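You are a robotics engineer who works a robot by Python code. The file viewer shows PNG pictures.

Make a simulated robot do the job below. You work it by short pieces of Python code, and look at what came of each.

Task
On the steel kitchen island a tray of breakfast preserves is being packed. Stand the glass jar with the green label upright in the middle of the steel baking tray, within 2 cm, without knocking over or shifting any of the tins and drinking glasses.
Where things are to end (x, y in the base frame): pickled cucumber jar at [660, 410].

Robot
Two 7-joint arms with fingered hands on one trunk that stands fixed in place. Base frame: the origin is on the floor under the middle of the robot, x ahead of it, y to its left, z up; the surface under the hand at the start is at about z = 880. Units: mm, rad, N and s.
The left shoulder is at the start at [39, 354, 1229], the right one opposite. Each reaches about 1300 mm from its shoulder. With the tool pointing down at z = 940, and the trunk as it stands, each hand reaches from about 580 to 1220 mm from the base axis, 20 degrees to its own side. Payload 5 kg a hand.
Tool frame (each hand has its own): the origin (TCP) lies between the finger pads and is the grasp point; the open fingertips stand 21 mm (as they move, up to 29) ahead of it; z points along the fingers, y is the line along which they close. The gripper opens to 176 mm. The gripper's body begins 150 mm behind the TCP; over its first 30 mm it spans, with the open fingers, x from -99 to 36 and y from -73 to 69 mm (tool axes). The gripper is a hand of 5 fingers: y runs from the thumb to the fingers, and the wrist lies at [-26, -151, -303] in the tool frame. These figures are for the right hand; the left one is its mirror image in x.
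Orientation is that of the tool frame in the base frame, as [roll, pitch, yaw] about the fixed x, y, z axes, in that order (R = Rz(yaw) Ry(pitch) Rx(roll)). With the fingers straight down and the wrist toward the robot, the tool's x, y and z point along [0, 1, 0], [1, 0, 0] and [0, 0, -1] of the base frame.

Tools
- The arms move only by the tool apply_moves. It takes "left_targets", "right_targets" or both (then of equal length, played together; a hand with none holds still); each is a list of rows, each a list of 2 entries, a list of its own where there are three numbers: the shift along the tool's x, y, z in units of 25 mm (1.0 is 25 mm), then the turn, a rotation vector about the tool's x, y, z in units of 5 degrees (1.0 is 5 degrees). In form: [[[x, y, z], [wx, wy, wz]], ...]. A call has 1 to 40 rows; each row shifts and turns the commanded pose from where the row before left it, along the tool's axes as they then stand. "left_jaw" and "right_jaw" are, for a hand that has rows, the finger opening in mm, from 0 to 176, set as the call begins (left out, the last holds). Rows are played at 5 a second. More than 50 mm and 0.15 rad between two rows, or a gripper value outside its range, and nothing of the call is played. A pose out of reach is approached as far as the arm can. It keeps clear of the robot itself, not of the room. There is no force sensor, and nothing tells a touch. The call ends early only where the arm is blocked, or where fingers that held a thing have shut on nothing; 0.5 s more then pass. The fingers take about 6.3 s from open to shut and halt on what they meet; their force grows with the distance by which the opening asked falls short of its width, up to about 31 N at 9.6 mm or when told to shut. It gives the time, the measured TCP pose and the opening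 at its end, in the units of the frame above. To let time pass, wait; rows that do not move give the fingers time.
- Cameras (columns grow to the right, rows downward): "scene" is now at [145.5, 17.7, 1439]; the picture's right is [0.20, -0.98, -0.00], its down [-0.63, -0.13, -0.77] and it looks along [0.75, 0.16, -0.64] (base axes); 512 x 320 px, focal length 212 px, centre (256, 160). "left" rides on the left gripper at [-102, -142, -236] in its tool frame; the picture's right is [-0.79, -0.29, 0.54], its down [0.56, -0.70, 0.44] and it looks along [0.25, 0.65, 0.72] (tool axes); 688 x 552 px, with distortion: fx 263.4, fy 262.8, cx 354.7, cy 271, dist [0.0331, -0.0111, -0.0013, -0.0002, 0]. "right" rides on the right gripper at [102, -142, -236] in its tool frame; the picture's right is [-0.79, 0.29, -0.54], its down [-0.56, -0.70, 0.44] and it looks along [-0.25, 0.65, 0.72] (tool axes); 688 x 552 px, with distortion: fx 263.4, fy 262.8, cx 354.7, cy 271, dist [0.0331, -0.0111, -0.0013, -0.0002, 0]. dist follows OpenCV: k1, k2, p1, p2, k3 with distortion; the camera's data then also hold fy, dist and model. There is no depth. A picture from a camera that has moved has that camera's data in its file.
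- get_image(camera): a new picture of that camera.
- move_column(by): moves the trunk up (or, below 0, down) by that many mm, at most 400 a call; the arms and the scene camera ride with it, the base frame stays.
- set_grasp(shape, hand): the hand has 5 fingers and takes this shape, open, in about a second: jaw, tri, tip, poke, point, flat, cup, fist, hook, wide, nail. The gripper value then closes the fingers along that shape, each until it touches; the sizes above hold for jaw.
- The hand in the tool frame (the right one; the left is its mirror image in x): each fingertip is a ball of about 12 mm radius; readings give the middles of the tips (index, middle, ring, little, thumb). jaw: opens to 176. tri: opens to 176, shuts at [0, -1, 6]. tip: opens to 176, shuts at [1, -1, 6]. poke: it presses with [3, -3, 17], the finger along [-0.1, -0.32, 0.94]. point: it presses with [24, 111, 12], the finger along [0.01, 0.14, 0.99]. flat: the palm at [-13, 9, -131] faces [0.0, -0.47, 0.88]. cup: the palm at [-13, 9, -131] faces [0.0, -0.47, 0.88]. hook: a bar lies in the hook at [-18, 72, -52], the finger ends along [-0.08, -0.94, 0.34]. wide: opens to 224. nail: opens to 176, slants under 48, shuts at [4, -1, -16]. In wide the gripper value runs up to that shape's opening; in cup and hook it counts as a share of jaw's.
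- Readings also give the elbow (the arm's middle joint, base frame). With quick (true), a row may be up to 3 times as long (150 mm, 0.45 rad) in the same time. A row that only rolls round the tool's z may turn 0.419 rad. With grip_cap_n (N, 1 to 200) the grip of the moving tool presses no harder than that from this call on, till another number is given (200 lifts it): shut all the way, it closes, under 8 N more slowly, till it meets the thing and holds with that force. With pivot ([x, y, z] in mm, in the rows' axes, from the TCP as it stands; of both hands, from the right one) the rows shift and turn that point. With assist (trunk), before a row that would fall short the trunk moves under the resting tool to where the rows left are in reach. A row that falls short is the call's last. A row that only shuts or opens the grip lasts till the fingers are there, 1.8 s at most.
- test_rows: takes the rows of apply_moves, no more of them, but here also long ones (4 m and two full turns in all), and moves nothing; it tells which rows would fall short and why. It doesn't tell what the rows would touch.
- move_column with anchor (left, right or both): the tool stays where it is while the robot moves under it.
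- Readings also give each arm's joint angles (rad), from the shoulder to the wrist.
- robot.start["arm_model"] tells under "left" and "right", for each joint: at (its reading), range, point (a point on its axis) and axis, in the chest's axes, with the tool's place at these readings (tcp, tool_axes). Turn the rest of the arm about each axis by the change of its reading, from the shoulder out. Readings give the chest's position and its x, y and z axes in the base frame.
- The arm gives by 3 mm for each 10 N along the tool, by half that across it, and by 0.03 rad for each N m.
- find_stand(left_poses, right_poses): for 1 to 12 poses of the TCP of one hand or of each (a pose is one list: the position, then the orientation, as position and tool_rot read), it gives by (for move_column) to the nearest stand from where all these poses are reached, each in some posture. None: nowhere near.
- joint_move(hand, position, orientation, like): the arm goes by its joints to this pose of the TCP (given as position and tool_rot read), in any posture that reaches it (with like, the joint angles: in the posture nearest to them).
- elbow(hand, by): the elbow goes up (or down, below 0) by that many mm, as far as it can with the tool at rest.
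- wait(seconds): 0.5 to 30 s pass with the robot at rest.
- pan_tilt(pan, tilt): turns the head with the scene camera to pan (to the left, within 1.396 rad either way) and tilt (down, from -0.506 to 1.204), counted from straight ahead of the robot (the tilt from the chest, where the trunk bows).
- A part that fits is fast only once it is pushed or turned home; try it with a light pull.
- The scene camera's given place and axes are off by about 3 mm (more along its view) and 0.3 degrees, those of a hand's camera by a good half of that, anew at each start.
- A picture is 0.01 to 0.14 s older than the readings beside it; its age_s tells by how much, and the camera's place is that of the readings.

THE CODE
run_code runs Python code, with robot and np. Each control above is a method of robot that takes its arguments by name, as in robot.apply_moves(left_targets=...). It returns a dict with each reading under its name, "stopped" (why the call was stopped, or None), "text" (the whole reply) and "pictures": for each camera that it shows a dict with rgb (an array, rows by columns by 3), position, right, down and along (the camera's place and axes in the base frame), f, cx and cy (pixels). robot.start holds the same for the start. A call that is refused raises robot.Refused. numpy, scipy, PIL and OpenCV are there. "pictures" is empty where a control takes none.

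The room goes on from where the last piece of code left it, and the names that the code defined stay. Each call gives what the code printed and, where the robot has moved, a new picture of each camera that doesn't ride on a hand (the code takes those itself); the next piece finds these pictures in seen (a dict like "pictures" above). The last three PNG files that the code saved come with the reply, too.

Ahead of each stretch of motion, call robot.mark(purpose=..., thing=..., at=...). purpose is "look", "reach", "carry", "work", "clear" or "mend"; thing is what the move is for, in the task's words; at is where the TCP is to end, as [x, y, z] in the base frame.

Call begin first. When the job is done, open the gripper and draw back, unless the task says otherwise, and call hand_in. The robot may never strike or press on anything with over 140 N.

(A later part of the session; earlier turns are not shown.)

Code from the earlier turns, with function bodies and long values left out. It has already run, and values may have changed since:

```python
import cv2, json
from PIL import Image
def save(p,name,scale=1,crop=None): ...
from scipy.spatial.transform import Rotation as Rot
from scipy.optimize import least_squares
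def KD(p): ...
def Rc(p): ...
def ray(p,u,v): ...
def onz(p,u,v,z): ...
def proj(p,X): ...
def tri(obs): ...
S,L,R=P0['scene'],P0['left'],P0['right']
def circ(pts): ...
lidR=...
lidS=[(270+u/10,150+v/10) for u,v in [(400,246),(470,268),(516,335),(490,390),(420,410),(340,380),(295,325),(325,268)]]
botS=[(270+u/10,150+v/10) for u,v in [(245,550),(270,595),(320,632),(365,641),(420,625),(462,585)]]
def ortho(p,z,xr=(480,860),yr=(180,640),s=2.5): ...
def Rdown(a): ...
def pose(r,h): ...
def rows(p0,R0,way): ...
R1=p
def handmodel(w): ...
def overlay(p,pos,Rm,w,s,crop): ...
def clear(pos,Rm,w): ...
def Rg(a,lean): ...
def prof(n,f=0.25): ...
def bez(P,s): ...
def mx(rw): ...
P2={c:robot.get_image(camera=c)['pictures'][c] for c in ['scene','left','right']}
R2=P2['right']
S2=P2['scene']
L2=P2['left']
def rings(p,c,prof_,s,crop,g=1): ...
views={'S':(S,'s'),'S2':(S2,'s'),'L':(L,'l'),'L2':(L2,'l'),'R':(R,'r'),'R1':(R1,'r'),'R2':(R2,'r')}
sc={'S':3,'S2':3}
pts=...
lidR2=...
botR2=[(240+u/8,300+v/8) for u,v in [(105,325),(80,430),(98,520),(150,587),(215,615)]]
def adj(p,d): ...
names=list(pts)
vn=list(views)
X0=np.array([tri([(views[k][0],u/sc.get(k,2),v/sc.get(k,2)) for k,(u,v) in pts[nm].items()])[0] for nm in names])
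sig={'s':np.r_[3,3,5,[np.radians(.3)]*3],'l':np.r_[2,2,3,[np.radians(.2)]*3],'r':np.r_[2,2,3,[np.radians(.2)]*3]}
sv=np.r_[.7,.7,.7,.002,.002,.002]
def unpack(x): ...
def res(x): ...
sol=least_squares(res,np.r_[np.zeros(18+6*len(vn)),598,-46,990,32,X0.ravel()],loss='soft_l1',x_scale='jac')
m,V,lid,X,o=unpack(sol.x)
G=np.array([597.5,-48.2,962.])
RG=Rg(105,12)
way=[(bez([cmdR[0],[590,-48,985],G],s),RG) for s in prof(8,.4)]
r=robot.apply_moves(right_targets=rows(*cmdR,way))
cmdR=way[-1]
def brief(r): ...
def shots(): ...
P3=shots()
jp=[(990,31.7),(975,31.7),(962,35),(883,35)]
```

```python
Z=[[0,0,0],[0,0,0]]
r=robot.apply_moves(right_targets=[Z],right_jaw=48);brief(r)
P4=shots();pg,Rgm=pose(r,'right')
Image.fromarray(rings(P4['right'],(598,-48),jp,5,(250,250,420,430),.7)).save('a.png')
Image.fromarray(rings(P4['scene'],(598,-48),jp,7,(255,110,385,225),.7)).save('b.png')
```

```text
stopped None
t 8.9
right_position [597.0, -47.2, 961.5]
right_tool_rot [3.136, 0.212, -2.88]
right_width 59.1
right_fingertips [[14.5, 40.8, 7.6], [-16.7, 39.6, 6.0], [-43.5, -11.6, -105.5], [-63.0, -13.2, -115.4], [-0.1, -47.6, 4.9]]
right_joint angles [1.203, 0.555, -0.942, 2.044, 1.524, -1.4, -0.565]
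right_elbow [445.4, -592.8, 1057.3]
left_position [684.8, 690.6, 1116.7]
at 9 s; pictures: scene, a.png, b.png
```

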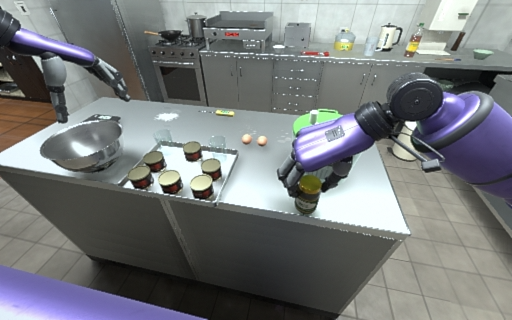

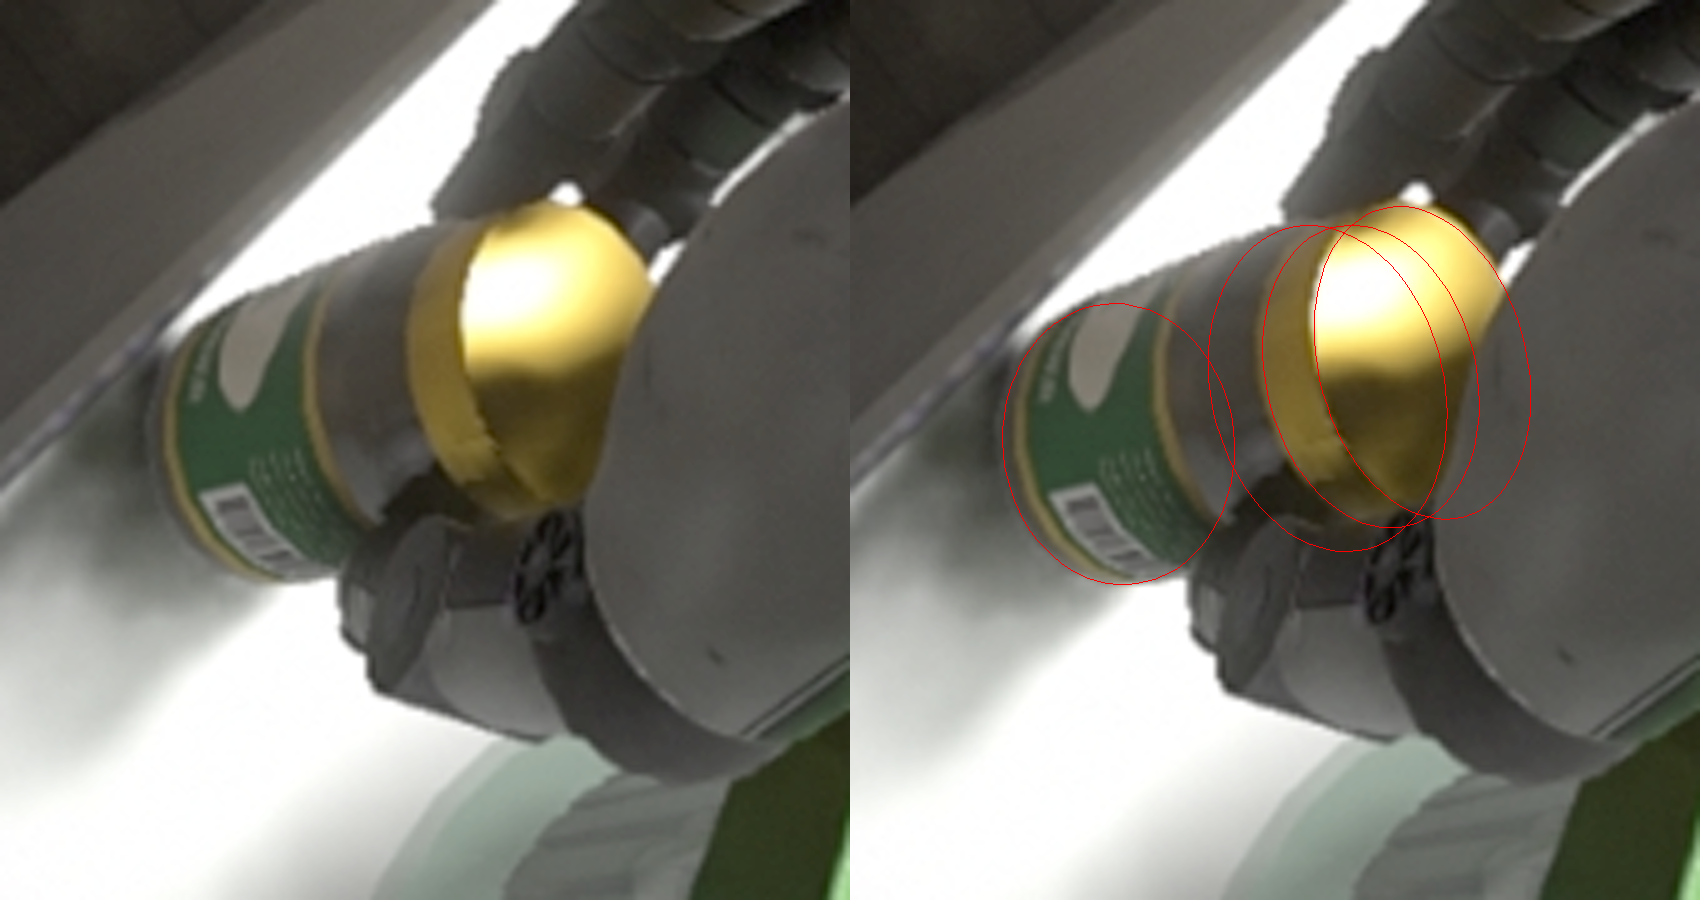

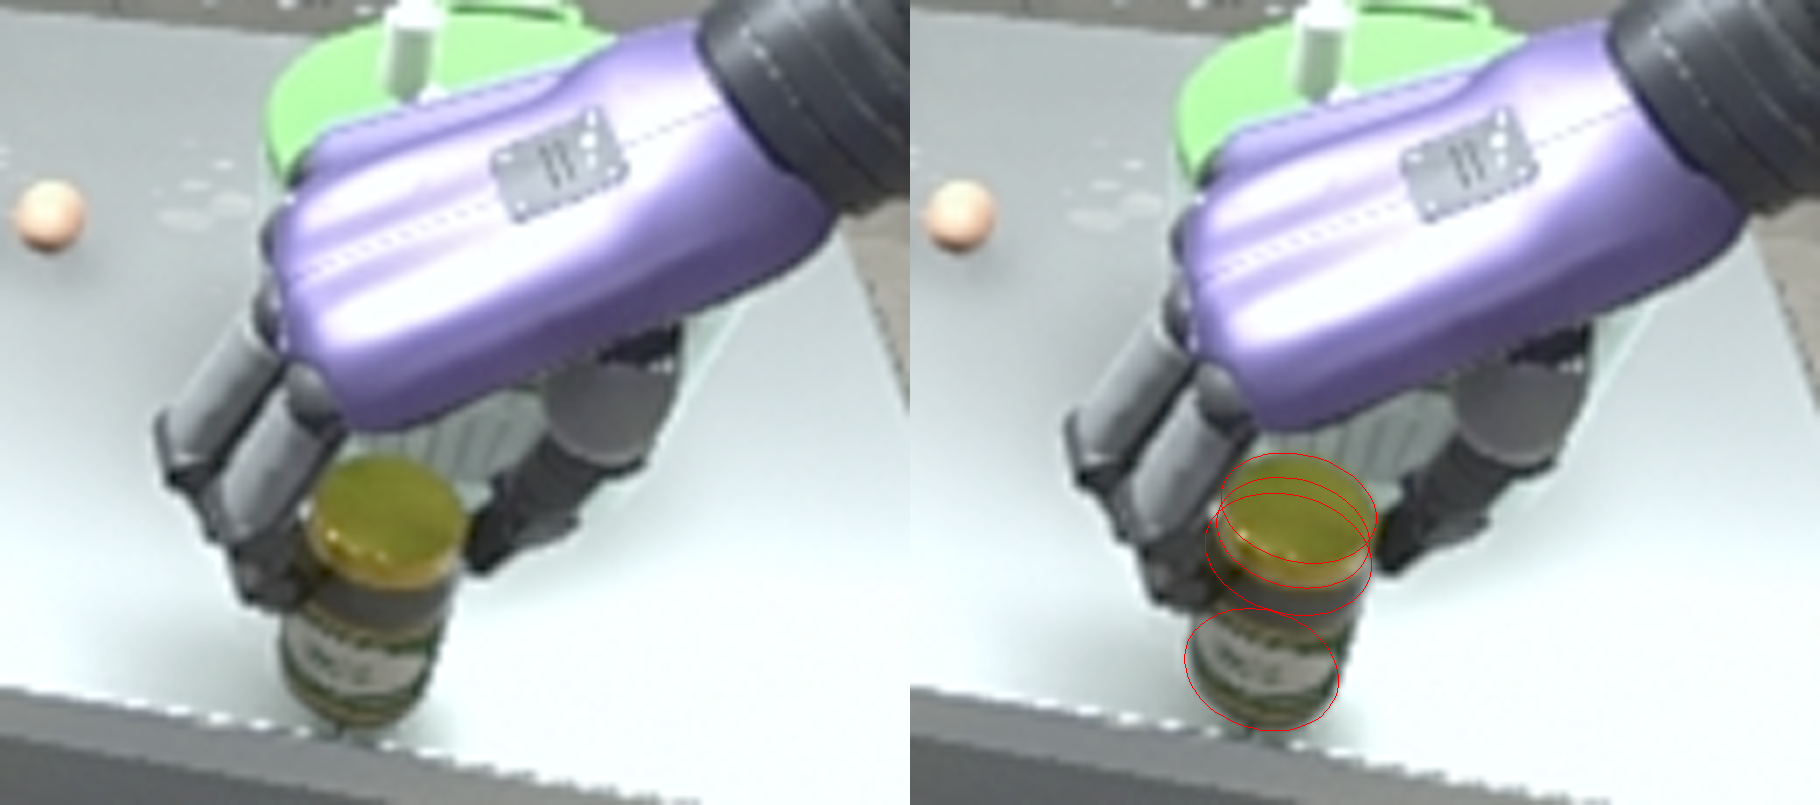

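```python
up=np.array([602,-18,1025.])
way=[(bez([G,G+[0,0,42],up],s),RG) for s in prof(7,.45)]
print([min(clear(q,Rm,60).values()) for q,Rm in way])
robot.mark(purpose='carry',thing='glass jar with the green label',at=[660,410,964])
r=robot.apply_moves(right_targets=rows(*cmdR,way));cmdR=way[-1];brief(r)
P5=shots()
def cr(p,c,s,g=.7):
    im=cv2.resize(p['rgb'][c[1]:c[3],c[0]:c[2]],None,fx=s,fy=s,interpolation=cv2.INTER_CUBIC);return (255*(im/255.)**g).astype('u1')
def inhand(P):
    q=dict(P4['right']);q['rgb']=P['right']['rgb'];return rings(q,(598,-48),jp,5,(250,250,420,430),.7)
Image.fromarray(inhand(P5)).save('a.png')
```

```text
[2, 9, 18, 25, 27, 25, 25]
stopped None
t 10.8
right_position [600.6, -17.1, 1023.3]
right_tool_rot [3.14, 0.209, -2.878]
right_width 57.1
right_fingertips [[16.1, 41.8, 7.8], [-16.2, 38.5, 5.8], [-43.4, -7.8, -113.3], [-65.4, -10.1, -123.2], [-0.1, -45.9, 4.5]]
right_joint angles [1.304, 0.473, -0.927, 1.99, 1.562, -1.456, -0.499]
right_elbow [477.0, -555.0, 1094.9]
left_position [685.0, 690.7, 1116.5]
at 11 s; pictures: scene, a.png
```

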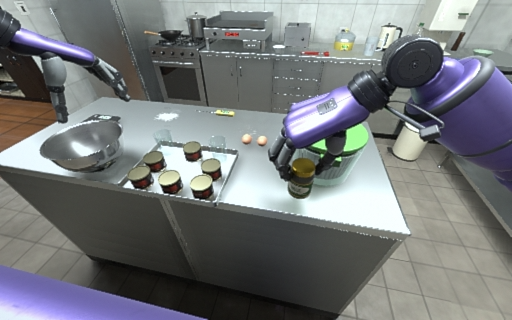

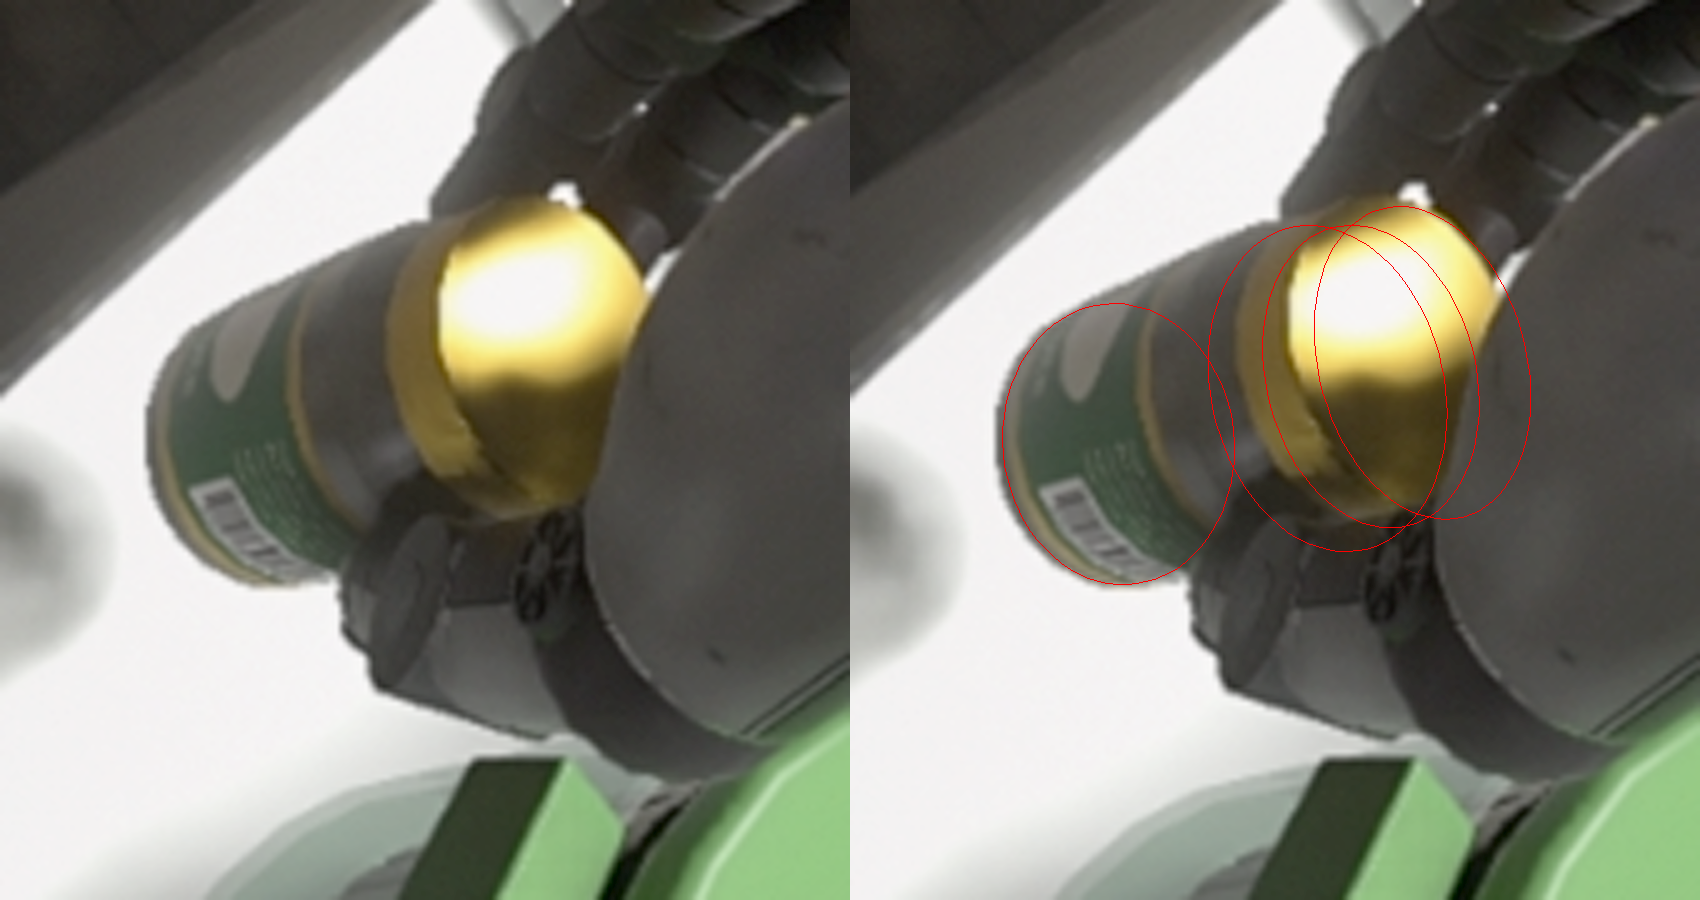

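```python
rr=robot.get_image(camera='right');brief(rr)
P6=shots()
Image.fromarray(np.hstack([cr(P4['right'],(270,280,390,380),8),cr(P6['right'],(270,280,390,380),8)])).save('a.png')
p6,R6=pose(r,'right')
off=p6-pg
Image.fromarray(rings(P6['scene'],(598+off[0],-48+off[1]),[(z+off[2],rad) for z,rad in jp],14,(270,145,335,210),.7)).save('b.png')
print(np.abs(P6['right']['rgb'][290:360,290:370].astype(float)-P5['right']['rgb'][290:360,290:370]).mean(),np.abs(P4['right']['rgb'][290:360,290:370].astype(float)-P5['right']['rgb'][290:360,290:370]).mean())
g=lambda P:cv2.cvtColor(P['right']['rgb'],cv2.COLOR_RGB2GRAY)
pp=np.array([[292,349],[296,327],[338,312],[328,322],[309,325]],'f4')[:,None]
print((cv2.calcOpticalFlowPyrLK(g(P5),g(P6),pp,None,winSize=(15,15),maxLevel=1)[0]-pp)[:,0].round(2))
```

```text
stopped None
t None
right_position None
right_tool_rot None
right_width None
right_fingertips None
right_joint angles None
right_elbow None
left_position None
2.297559523809524 20.594166666666666
[[ 0.01 -0.02]
 [-0.    0.23]
 [-0.05  0.11]
 [-0.05  0.51]
 [ 0.02  0.4 ]]
at 11 s; pictures: a.png, b.png
```

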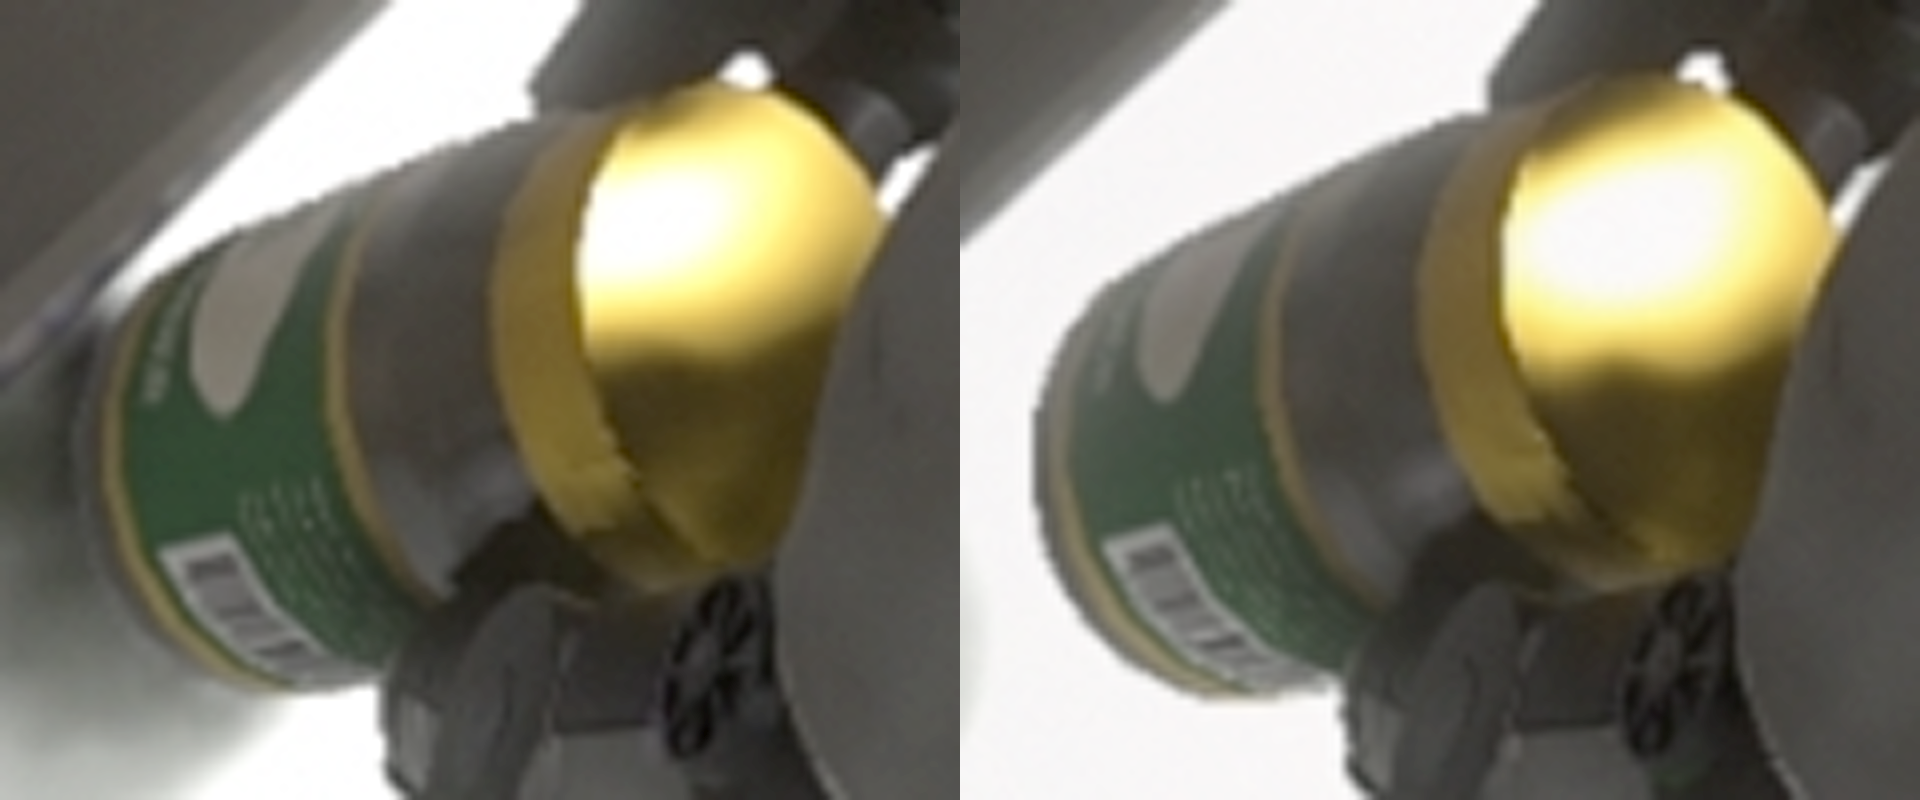

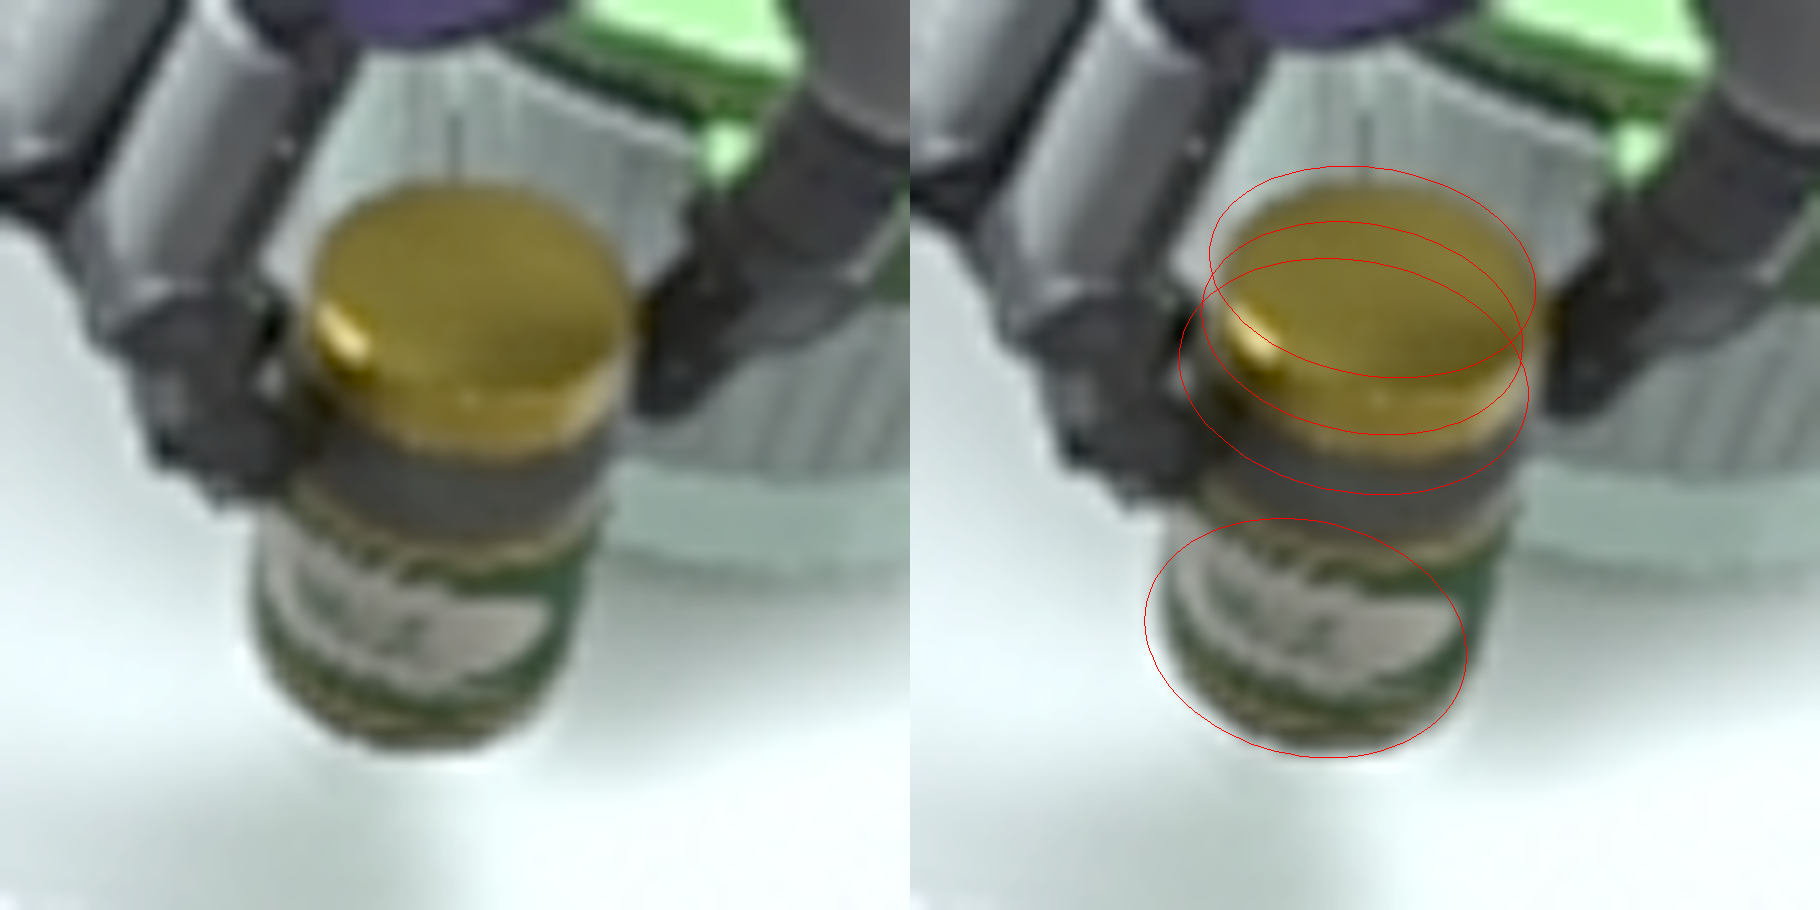

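```python
import time
def c8(l,o=0): return [(270+(u-o)/8,280+v/8) for u,v in l]
A={'top':c8([(578,265),(590,180),(640,105),(720,80),(800,110),(880,210),(585,370),(625,470),(690,545)]),
   'lb':c8([(492,300),(500,390),(540,495),(590,555),(515,195)]),
   'lt':c8([(350,350),(358,440),(400,545),(440,598),(370,230)]),
   'lbot':c8([(102,450),(120,560),(175,640)])}
B={'top':c8([(1503,240),(1515,170),(1560,105),(1640,73),(1720,95),(1790,160),(1832,230),(1512,360),(1550,450),(1610,520)],960),
   'lb':c8([(1420,280),(1428,370),(1465,475),(1520,548),(1440,200)],960),
   'lt':c8([(1283,330),(1290,420),(1330,520),(1385,600),(1300,240)],960),
   'lbot':c8([(1050,450),(1070,555),(1130,650)],960)}
rad={'top':31.7,'lb':31.7,'lt':35.3,'lbot':35.3}
tt=np.linspace(0,2*np.pi,720)
def ringres(p,c,Rj,h,rd,uvs):
    uv=proj(p,c+(Rj@np.c_[rd*np.cos(tt),rd*np.sin(tt),np.full(720,h)].T).T).astype('f4')
    out=[]
    for q in uvs:
        i=np.argmin(((uv-q)**2).sum(1));a=uv[i].astype(float);t=uv[(i+2)%720].astype(float)-uv[i-2];t/=np.linalg.norm(t);d=np.array(q)-a;out.append(d[0]*t[1]-d[1]*t[0])
    return out
ks=list(A)
sA=least_squares(lambda x:np.r_[np.concatenate([ringres(P4['right'],np.array([x[0],x[1],883]),np.eye(3),x[2+i],rad[k],A[k]) for i,k in enumerate(ks)]),(x[2]-107)*3],[598,-48,107,92,65,6],diff_step=1e-4)
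print(sA.x.round(1),np.std(sA.fun));H=dict(zip(ks,sA.x[2:]))
Bs={'top':[(270+u/14,145+v/14) for u,v in [(455,178),(560,205),(625,290),(590,370),(490,400),(390,375),(312,280),(360,203)]]}
def fitjar(obs,x0):
    def f(x):
        Rj=Rot.from_rotvec([x[3]/100,x[4]/100,0]).as_matrix()
        return np.concatenate([ringres(p,x[:3],Rj,H[k],rad[k],o[k]) for p,o in obs for k in o])
    def J(x): return np.array([(f(x+.2*e)-f(x-.2*e))/.4 for e in np.eye(5)]).T
    s=least_squares(f,x0,jac=J);ax=Rot.from_rotvec([s.x[3]/100,s.x[4]/100,0]).apply([0,0,1]);print('base',s.x[:3].round(1),'axis',ax.round(3),'tilt',np.degrees(np.arccos(ax[2])).round(1),'rms',np.std(s.fun).round(2));return s.x[:3],ax
x0=np.r_[np.array([598,-48,883])+off,0,0];print('expected',np.r_[sA.x[:2],883]+off)
fitjar([(P6['right'],B)],x0)
b6,ax6=fitjar([(P6['right'],B),(P6['scene'],Bs)],x0)
time.sleep(1)
rr=robot.get_image(camera='right');print(rr['text'][:200])
P7={'right':rr['pictures']['right']}
print((cv2.calcOpticalFlowPyrLK(g(P6),g(P7),pp,None,winSize=(15,15),maxLevel=1)[0]-pp)[:,0].round(2))
```

```text
[596.7 -48.2 107.   91.5  66.9   6.4] 0.2989090028644929
expected [600.28252493 -18.08499262 944.8       ]
base [601.5 -20.7 945.3] axis [-0.046 -0.001  0.999] tilt 2.6 rms 0.28
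base [601.3 -20.2 944.5] axis [-0.042 -0.     0.999] tilt 2.4 rms 0.31
taken
[[-0.01  0.17]
 [ 0.04 -0.9 ]
 [ 0.29 -0.65]
 [ 0.52 -1.58]
 [-0.04 -1.37]]
at 11 s; pictures: none, as the robot has not moved
```

```python
P8=shots()
Image.fromarray(np.vstack([np.hstack([cr(P['right'],(270,280,390,380),6) for P in (P5,P6)]),np.hstack([cr(P['right'],(270,280,390,380),6) for P in (P7,P8)])])).save('a.png')
print((cv2.calcOpticalFlowPyrLK(g(P7),g(P8),pp,None,winSize=(15,15),maxLevel=1)[0]-pp)[:,0].round(2))
print(P5['right']['position'],P6['right']['position'],P8['right']['position'])
```

```text
[[ 0.01 -0.11]
 [-0.02  0.53]
 [-0.16  0.28]
 [-0.29  0.84]
 [ 0.12  1.29]]
[ 496.07513169 -194.59393726 1234.26150927] [ 496.07513169 -194.59393726 1234.26150927] [ 496.07513169 -194.59393726 1234.26150927]
at 11 s; pictures: a.png
```

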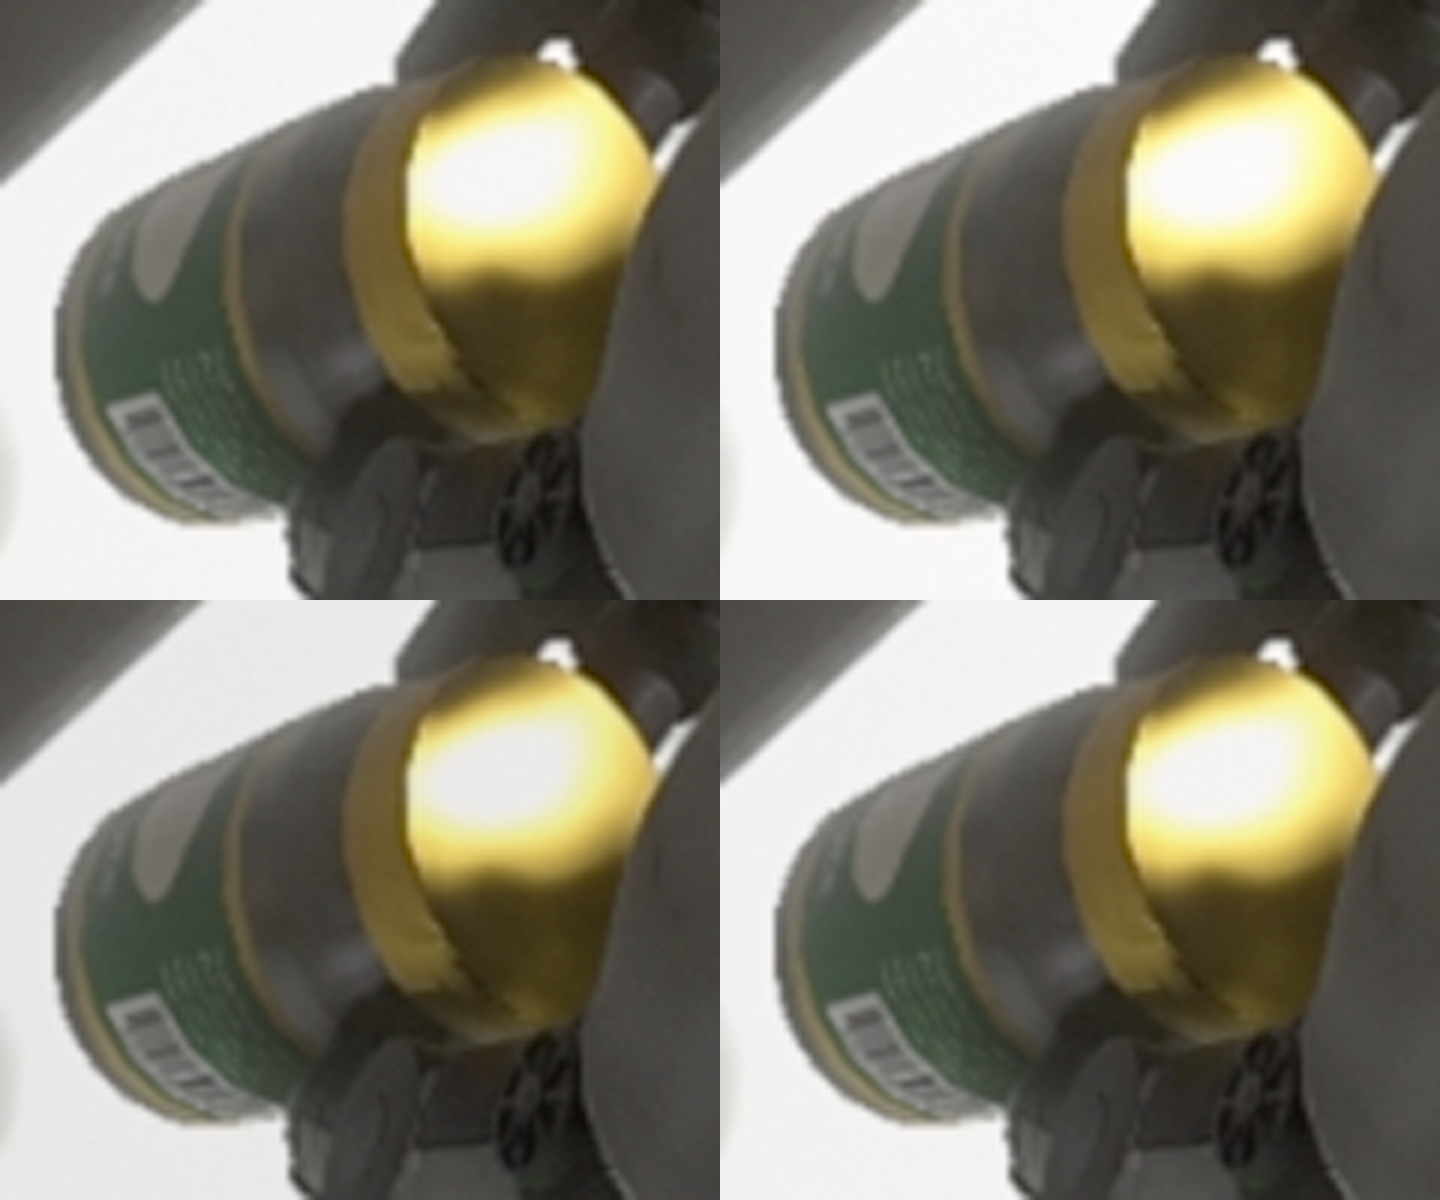

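```python
bt=R6.T@(b6-p6);at=R6.T@ax6
RP=Rg(100,9.5);print('axis there',(RP@at).round(3),'base offset',(RP@bt).round(1))
hov=np.array([661,410,972])-RP@bt+[1,-1,1.5]
way=[(bez([up,[606,50,1090],[655,350,1100],hov],s),Rg(105-5*s,12-2.5*s)) for s in prof(19,.35)]
rw=rows(*cmdR,way);print(mx(rw));print([q.round().tolist() for q,_ in way]);print([min(clear(q,Rm,60).values()) for q,Rm in way])
t=robot.test_rows(right_targets=rw)['text'];print(t)
assert t.startswith('every row')
robot.mark(purpose='carry',thing='glass jar with the green label',at=hov.tolist())
r=robot.apply_moves(right_targets=rw);cmdR=way[-1];brief(r)
P9=shots();p9,R9=pose(r,'right');b9=p9+R9@bt;print('base',b9)
jq=[(b9[2]+z-883,rd) for z,rd in jp]
Image.fromarray(np.hstack([cr(P6['right'],(270,280,390,380),8),cr(P9['right'],(270,280,390,380),8)])).save('a.png')
Image.fromarray(rings(P9['scene'],b9,jq,6,(105,90,255,215),.8)).save('b.png')
Image.fromarray(rings(P9['left'],b9,jq,3,(390,60,688,390),.8)).save('c.png')
```

```text
axis there [0.001 0.013 1.   ] base offset [ -2.9  -3.8 -78.7]
(np.float64(39.092524910041284), np.float64(0.006876914180770574))
[[602.0, -16.0, 1027.0], [603.0, -11.0, 1031.0], [604.0, 0.0, 1038.0], [605.0, 17.0, 1047.0], [608.0, 41.0, 1055.0], [612.0, 71.0, 1064.0], [617.0, 105.0, 1071.0], [623.0, 142.0, 1076.0], [628.0, 180.0, 1080.0], [634.0, 219.0, 1082.0], [640.0, 257.0, 1082.0], [646.0, 293.0, 1081.0], [651.0, 327.0, 1077.0], [656.0, 356.0, 1073.0], [660.0, 379.0, 1067.0], [662.0, 396.0, 1062.0], [664.0, 406.0, 1057.0], [665.0, 411.0, 1053.0], [665.0, 413.0, 1052.0]]
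[25, 25, 29, 38, 57, 72, 92, 116, 144, 174, 205, 236, 266, 289, 307, 320, 327, 331, 332]
every row is in reach
right fingertips at the last pose, as now bent (base frame): [[642.0, 452.0, 1044.0], [673.0, 453.0, 1050.0], [689.0, 409.0, 1173.0], [708.0, 411.0, 1186.0], [672.0, 368.0, 1048.0]]
stopped None
t 15.4
right_position [663.7, 413.5, 1053.5]
right_tool_rot [3.136, 0.168, -2.965]
right_width 56.7
right_fingertips [[15.6, 42.0, 7.5], [-16.0, 37.6, 6.4], [-43.4, -7.8, -113.3], [-65.4, -10.1, -123.2], [0.8, -45.9, 5.5]]
right_joint angles [1.801, -0.291, -1.471, 1.023, 1.799, -1.037, -0.51]
right_elbow [500.6, -176.4, 1303.2]
left_position [684.5, 690.9, 1116.6]
base [660.93361029 410.103152   974.78550478]
at 15 s; pictures: scene, a.png, b.png, c.png
```

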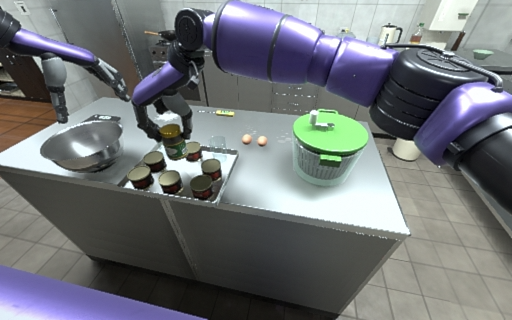

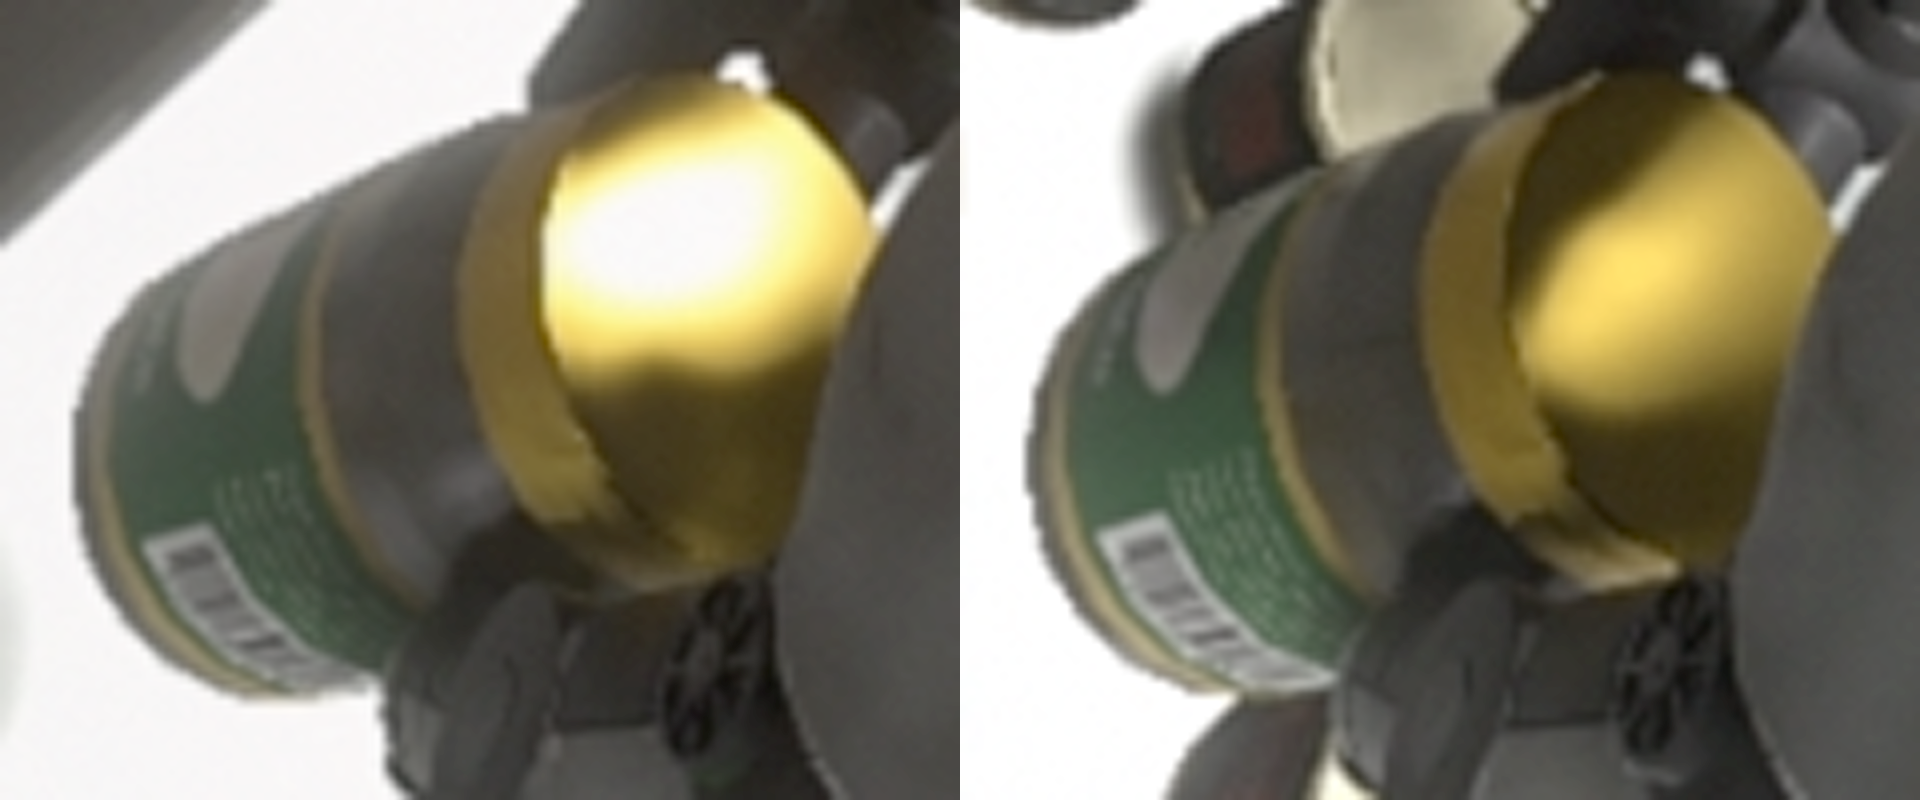

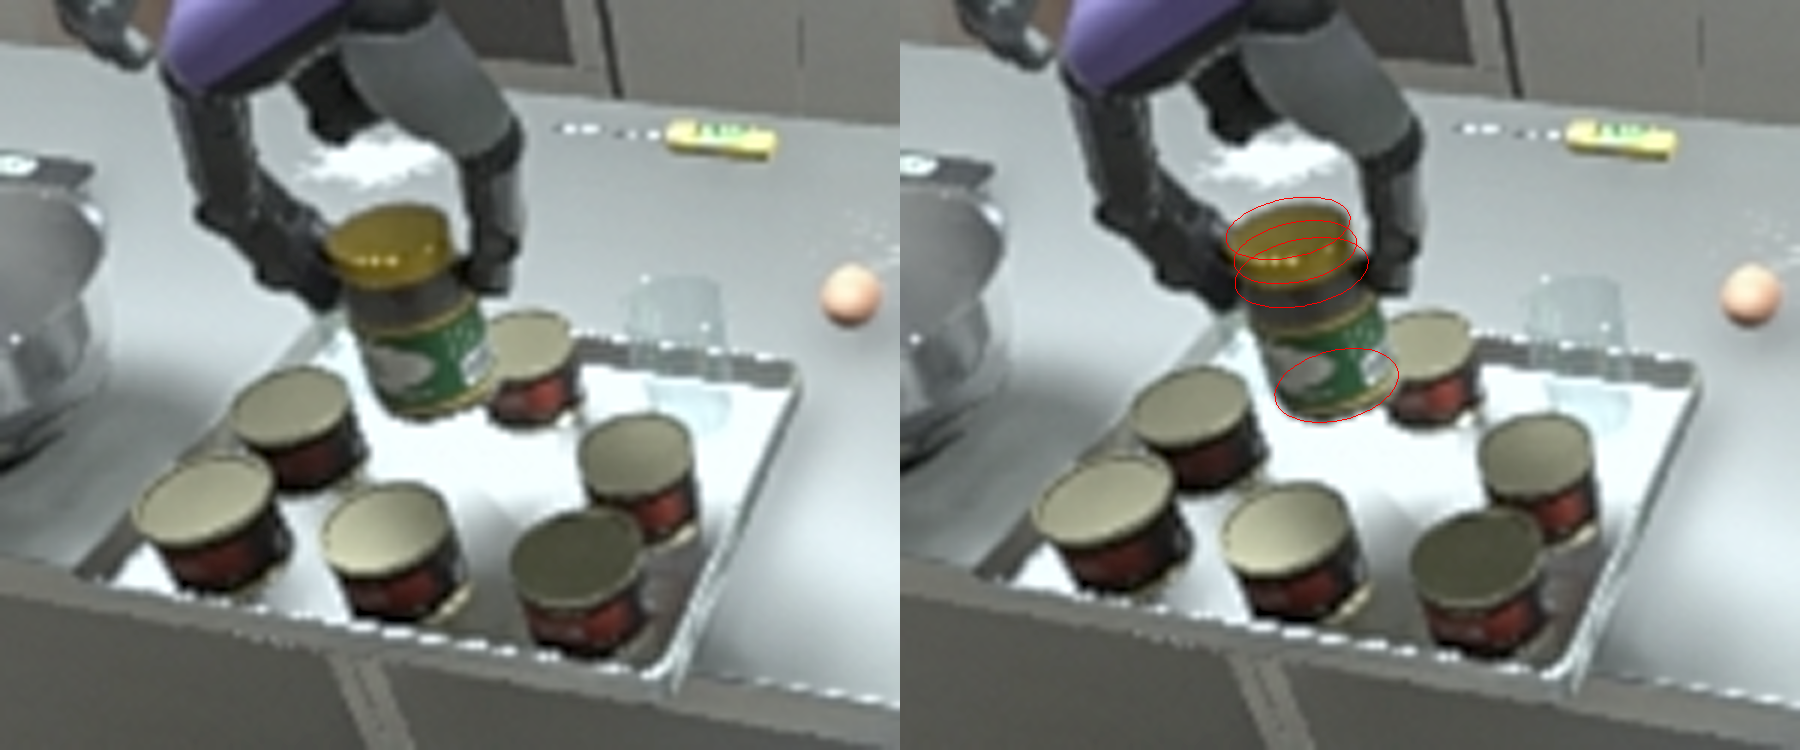

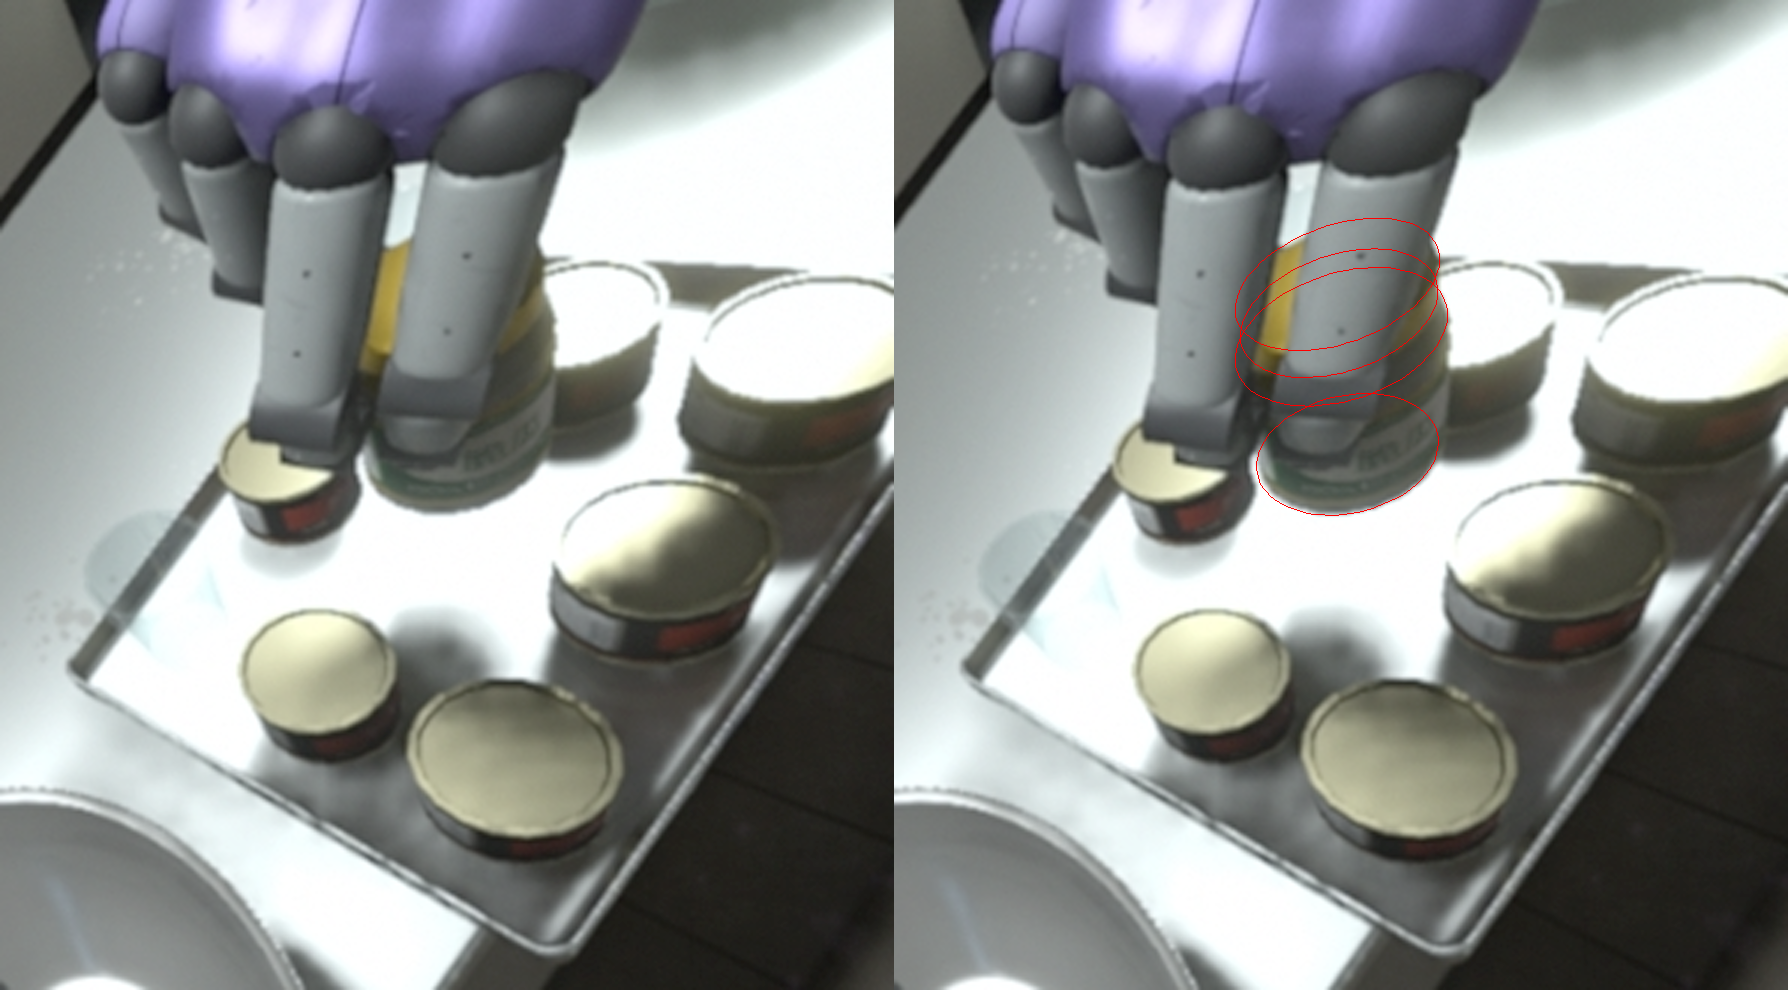

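```python
def mark(im,xr=(500,820),yr=(230,590),s=1.7):
    im=im.copy()
    for dx in (-86.5,0,86.5):
        for dy in (-112.5,0,112.5):
            cv2.circle(im,(int((yr[1]-409-dy)*s),int((xr[1]-664-dx)*s)),int(35*s),(0,200,255),1)
    return im
Image.fromarray(np.hstack([mark(ortho(P9[c],939,(500,820),(230,590),1.7)) for c in ['scene','left','right']])).save('o1.png')
```

```text
at 15 s; pictures: o1.png
```

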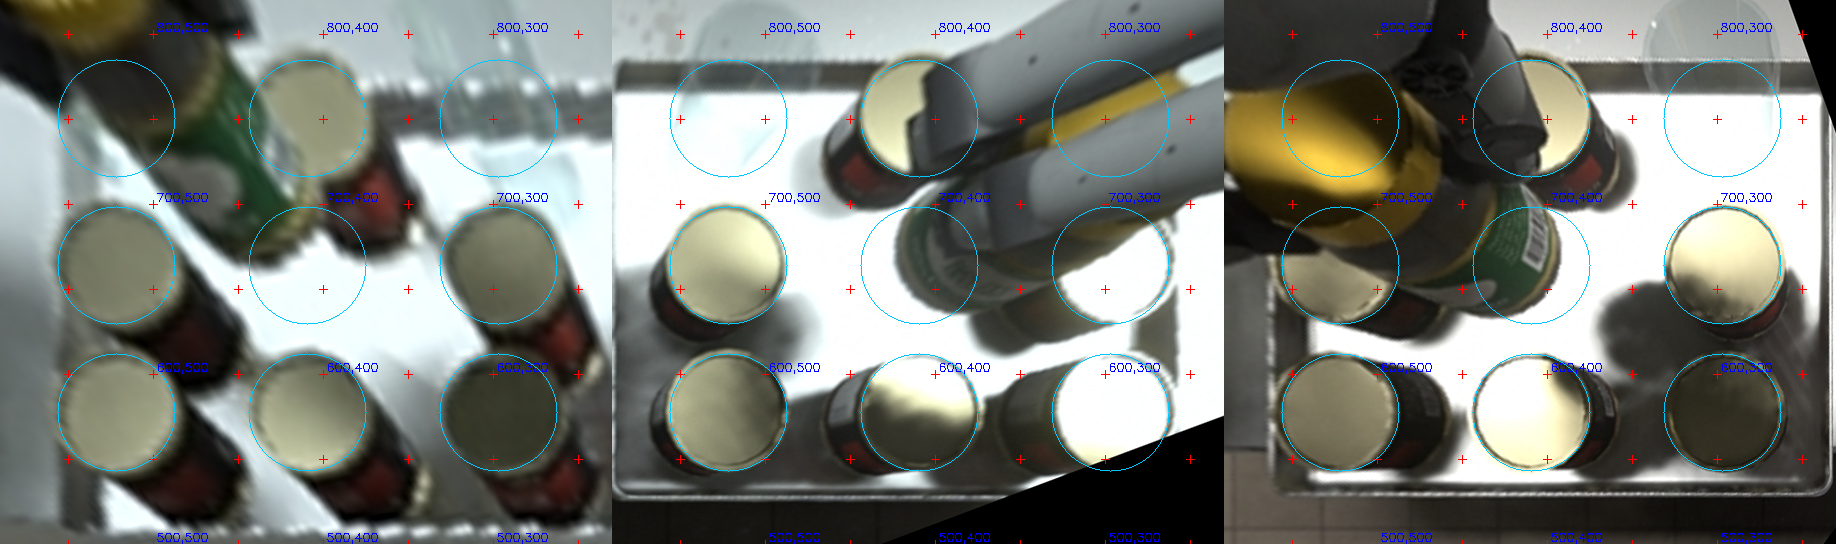

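```python
h0=cmdR[0];d=np.array([663.5,409,885])-b9;print(d)
fr=[.04,.14,.28,.44,.59,.72,.82,.89,.935,.965,.985,1]
way=[(h0+np.r_[d[:2]*min(1,s/.28),d[2]*s],RP) for s in fr]
robot.mark(purpose='carry',thing='glass jar with the green label',at=way[-1][0].tolist())
r=robot.apply_moves(right_targets=rows(*cmdR,way));cmdR=way[-1];brief(r);print('cmd',cmdR[0])
P10=shots();p10,R10=pose(r,'right');b10=p10+R10@bt;print('base',b10)
jq=[(b10[2]+z-883,rd) for z,rd in jp]
Image.fromarray(np.hstack([cr(P9['right'],(240,260,390,400),6),cr(P10['right'],(240,260,390,400),6)])).save('a.png')
Image.fromarray(rings(P10['scene'],b10,jq,6,(105,90,255,215),.8)).save('b.png')
Image.fromarray(rings(P10['left'],b10,jq,3,(390,60,688,390),.8)).save('c.png')
```

```text
[  2.56638971  -1.103152   -89.78550478]
stopped None
t 18.1
right_position [665.1, 412.4, 967.3]
right_tool_rot [3.137, 0.171, -2.965]
right_width 56.7
right_fingertips [[15.2, 42.2, 7.4], [-15.8, 36.9, 6.8], [-43.4, -7.8, -113.3], [-65.4, -10.1, -123.2], [0.8, -45.9, 5.5]]
right_joint angles [1.703, -0.278, -1.538, 1.061, 1.74, -0.951, -0.51]
right_elbow [507.2, -185.9, 1254.3]
left_position [684.3, 690.8, 1116.7]
cmd [667.43778992 411.74279456 962.40456449]
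base [662.5791462  408.96870137 888.57875298]
at 18 s; pictures: scene, a.png, b.png, c.png
```

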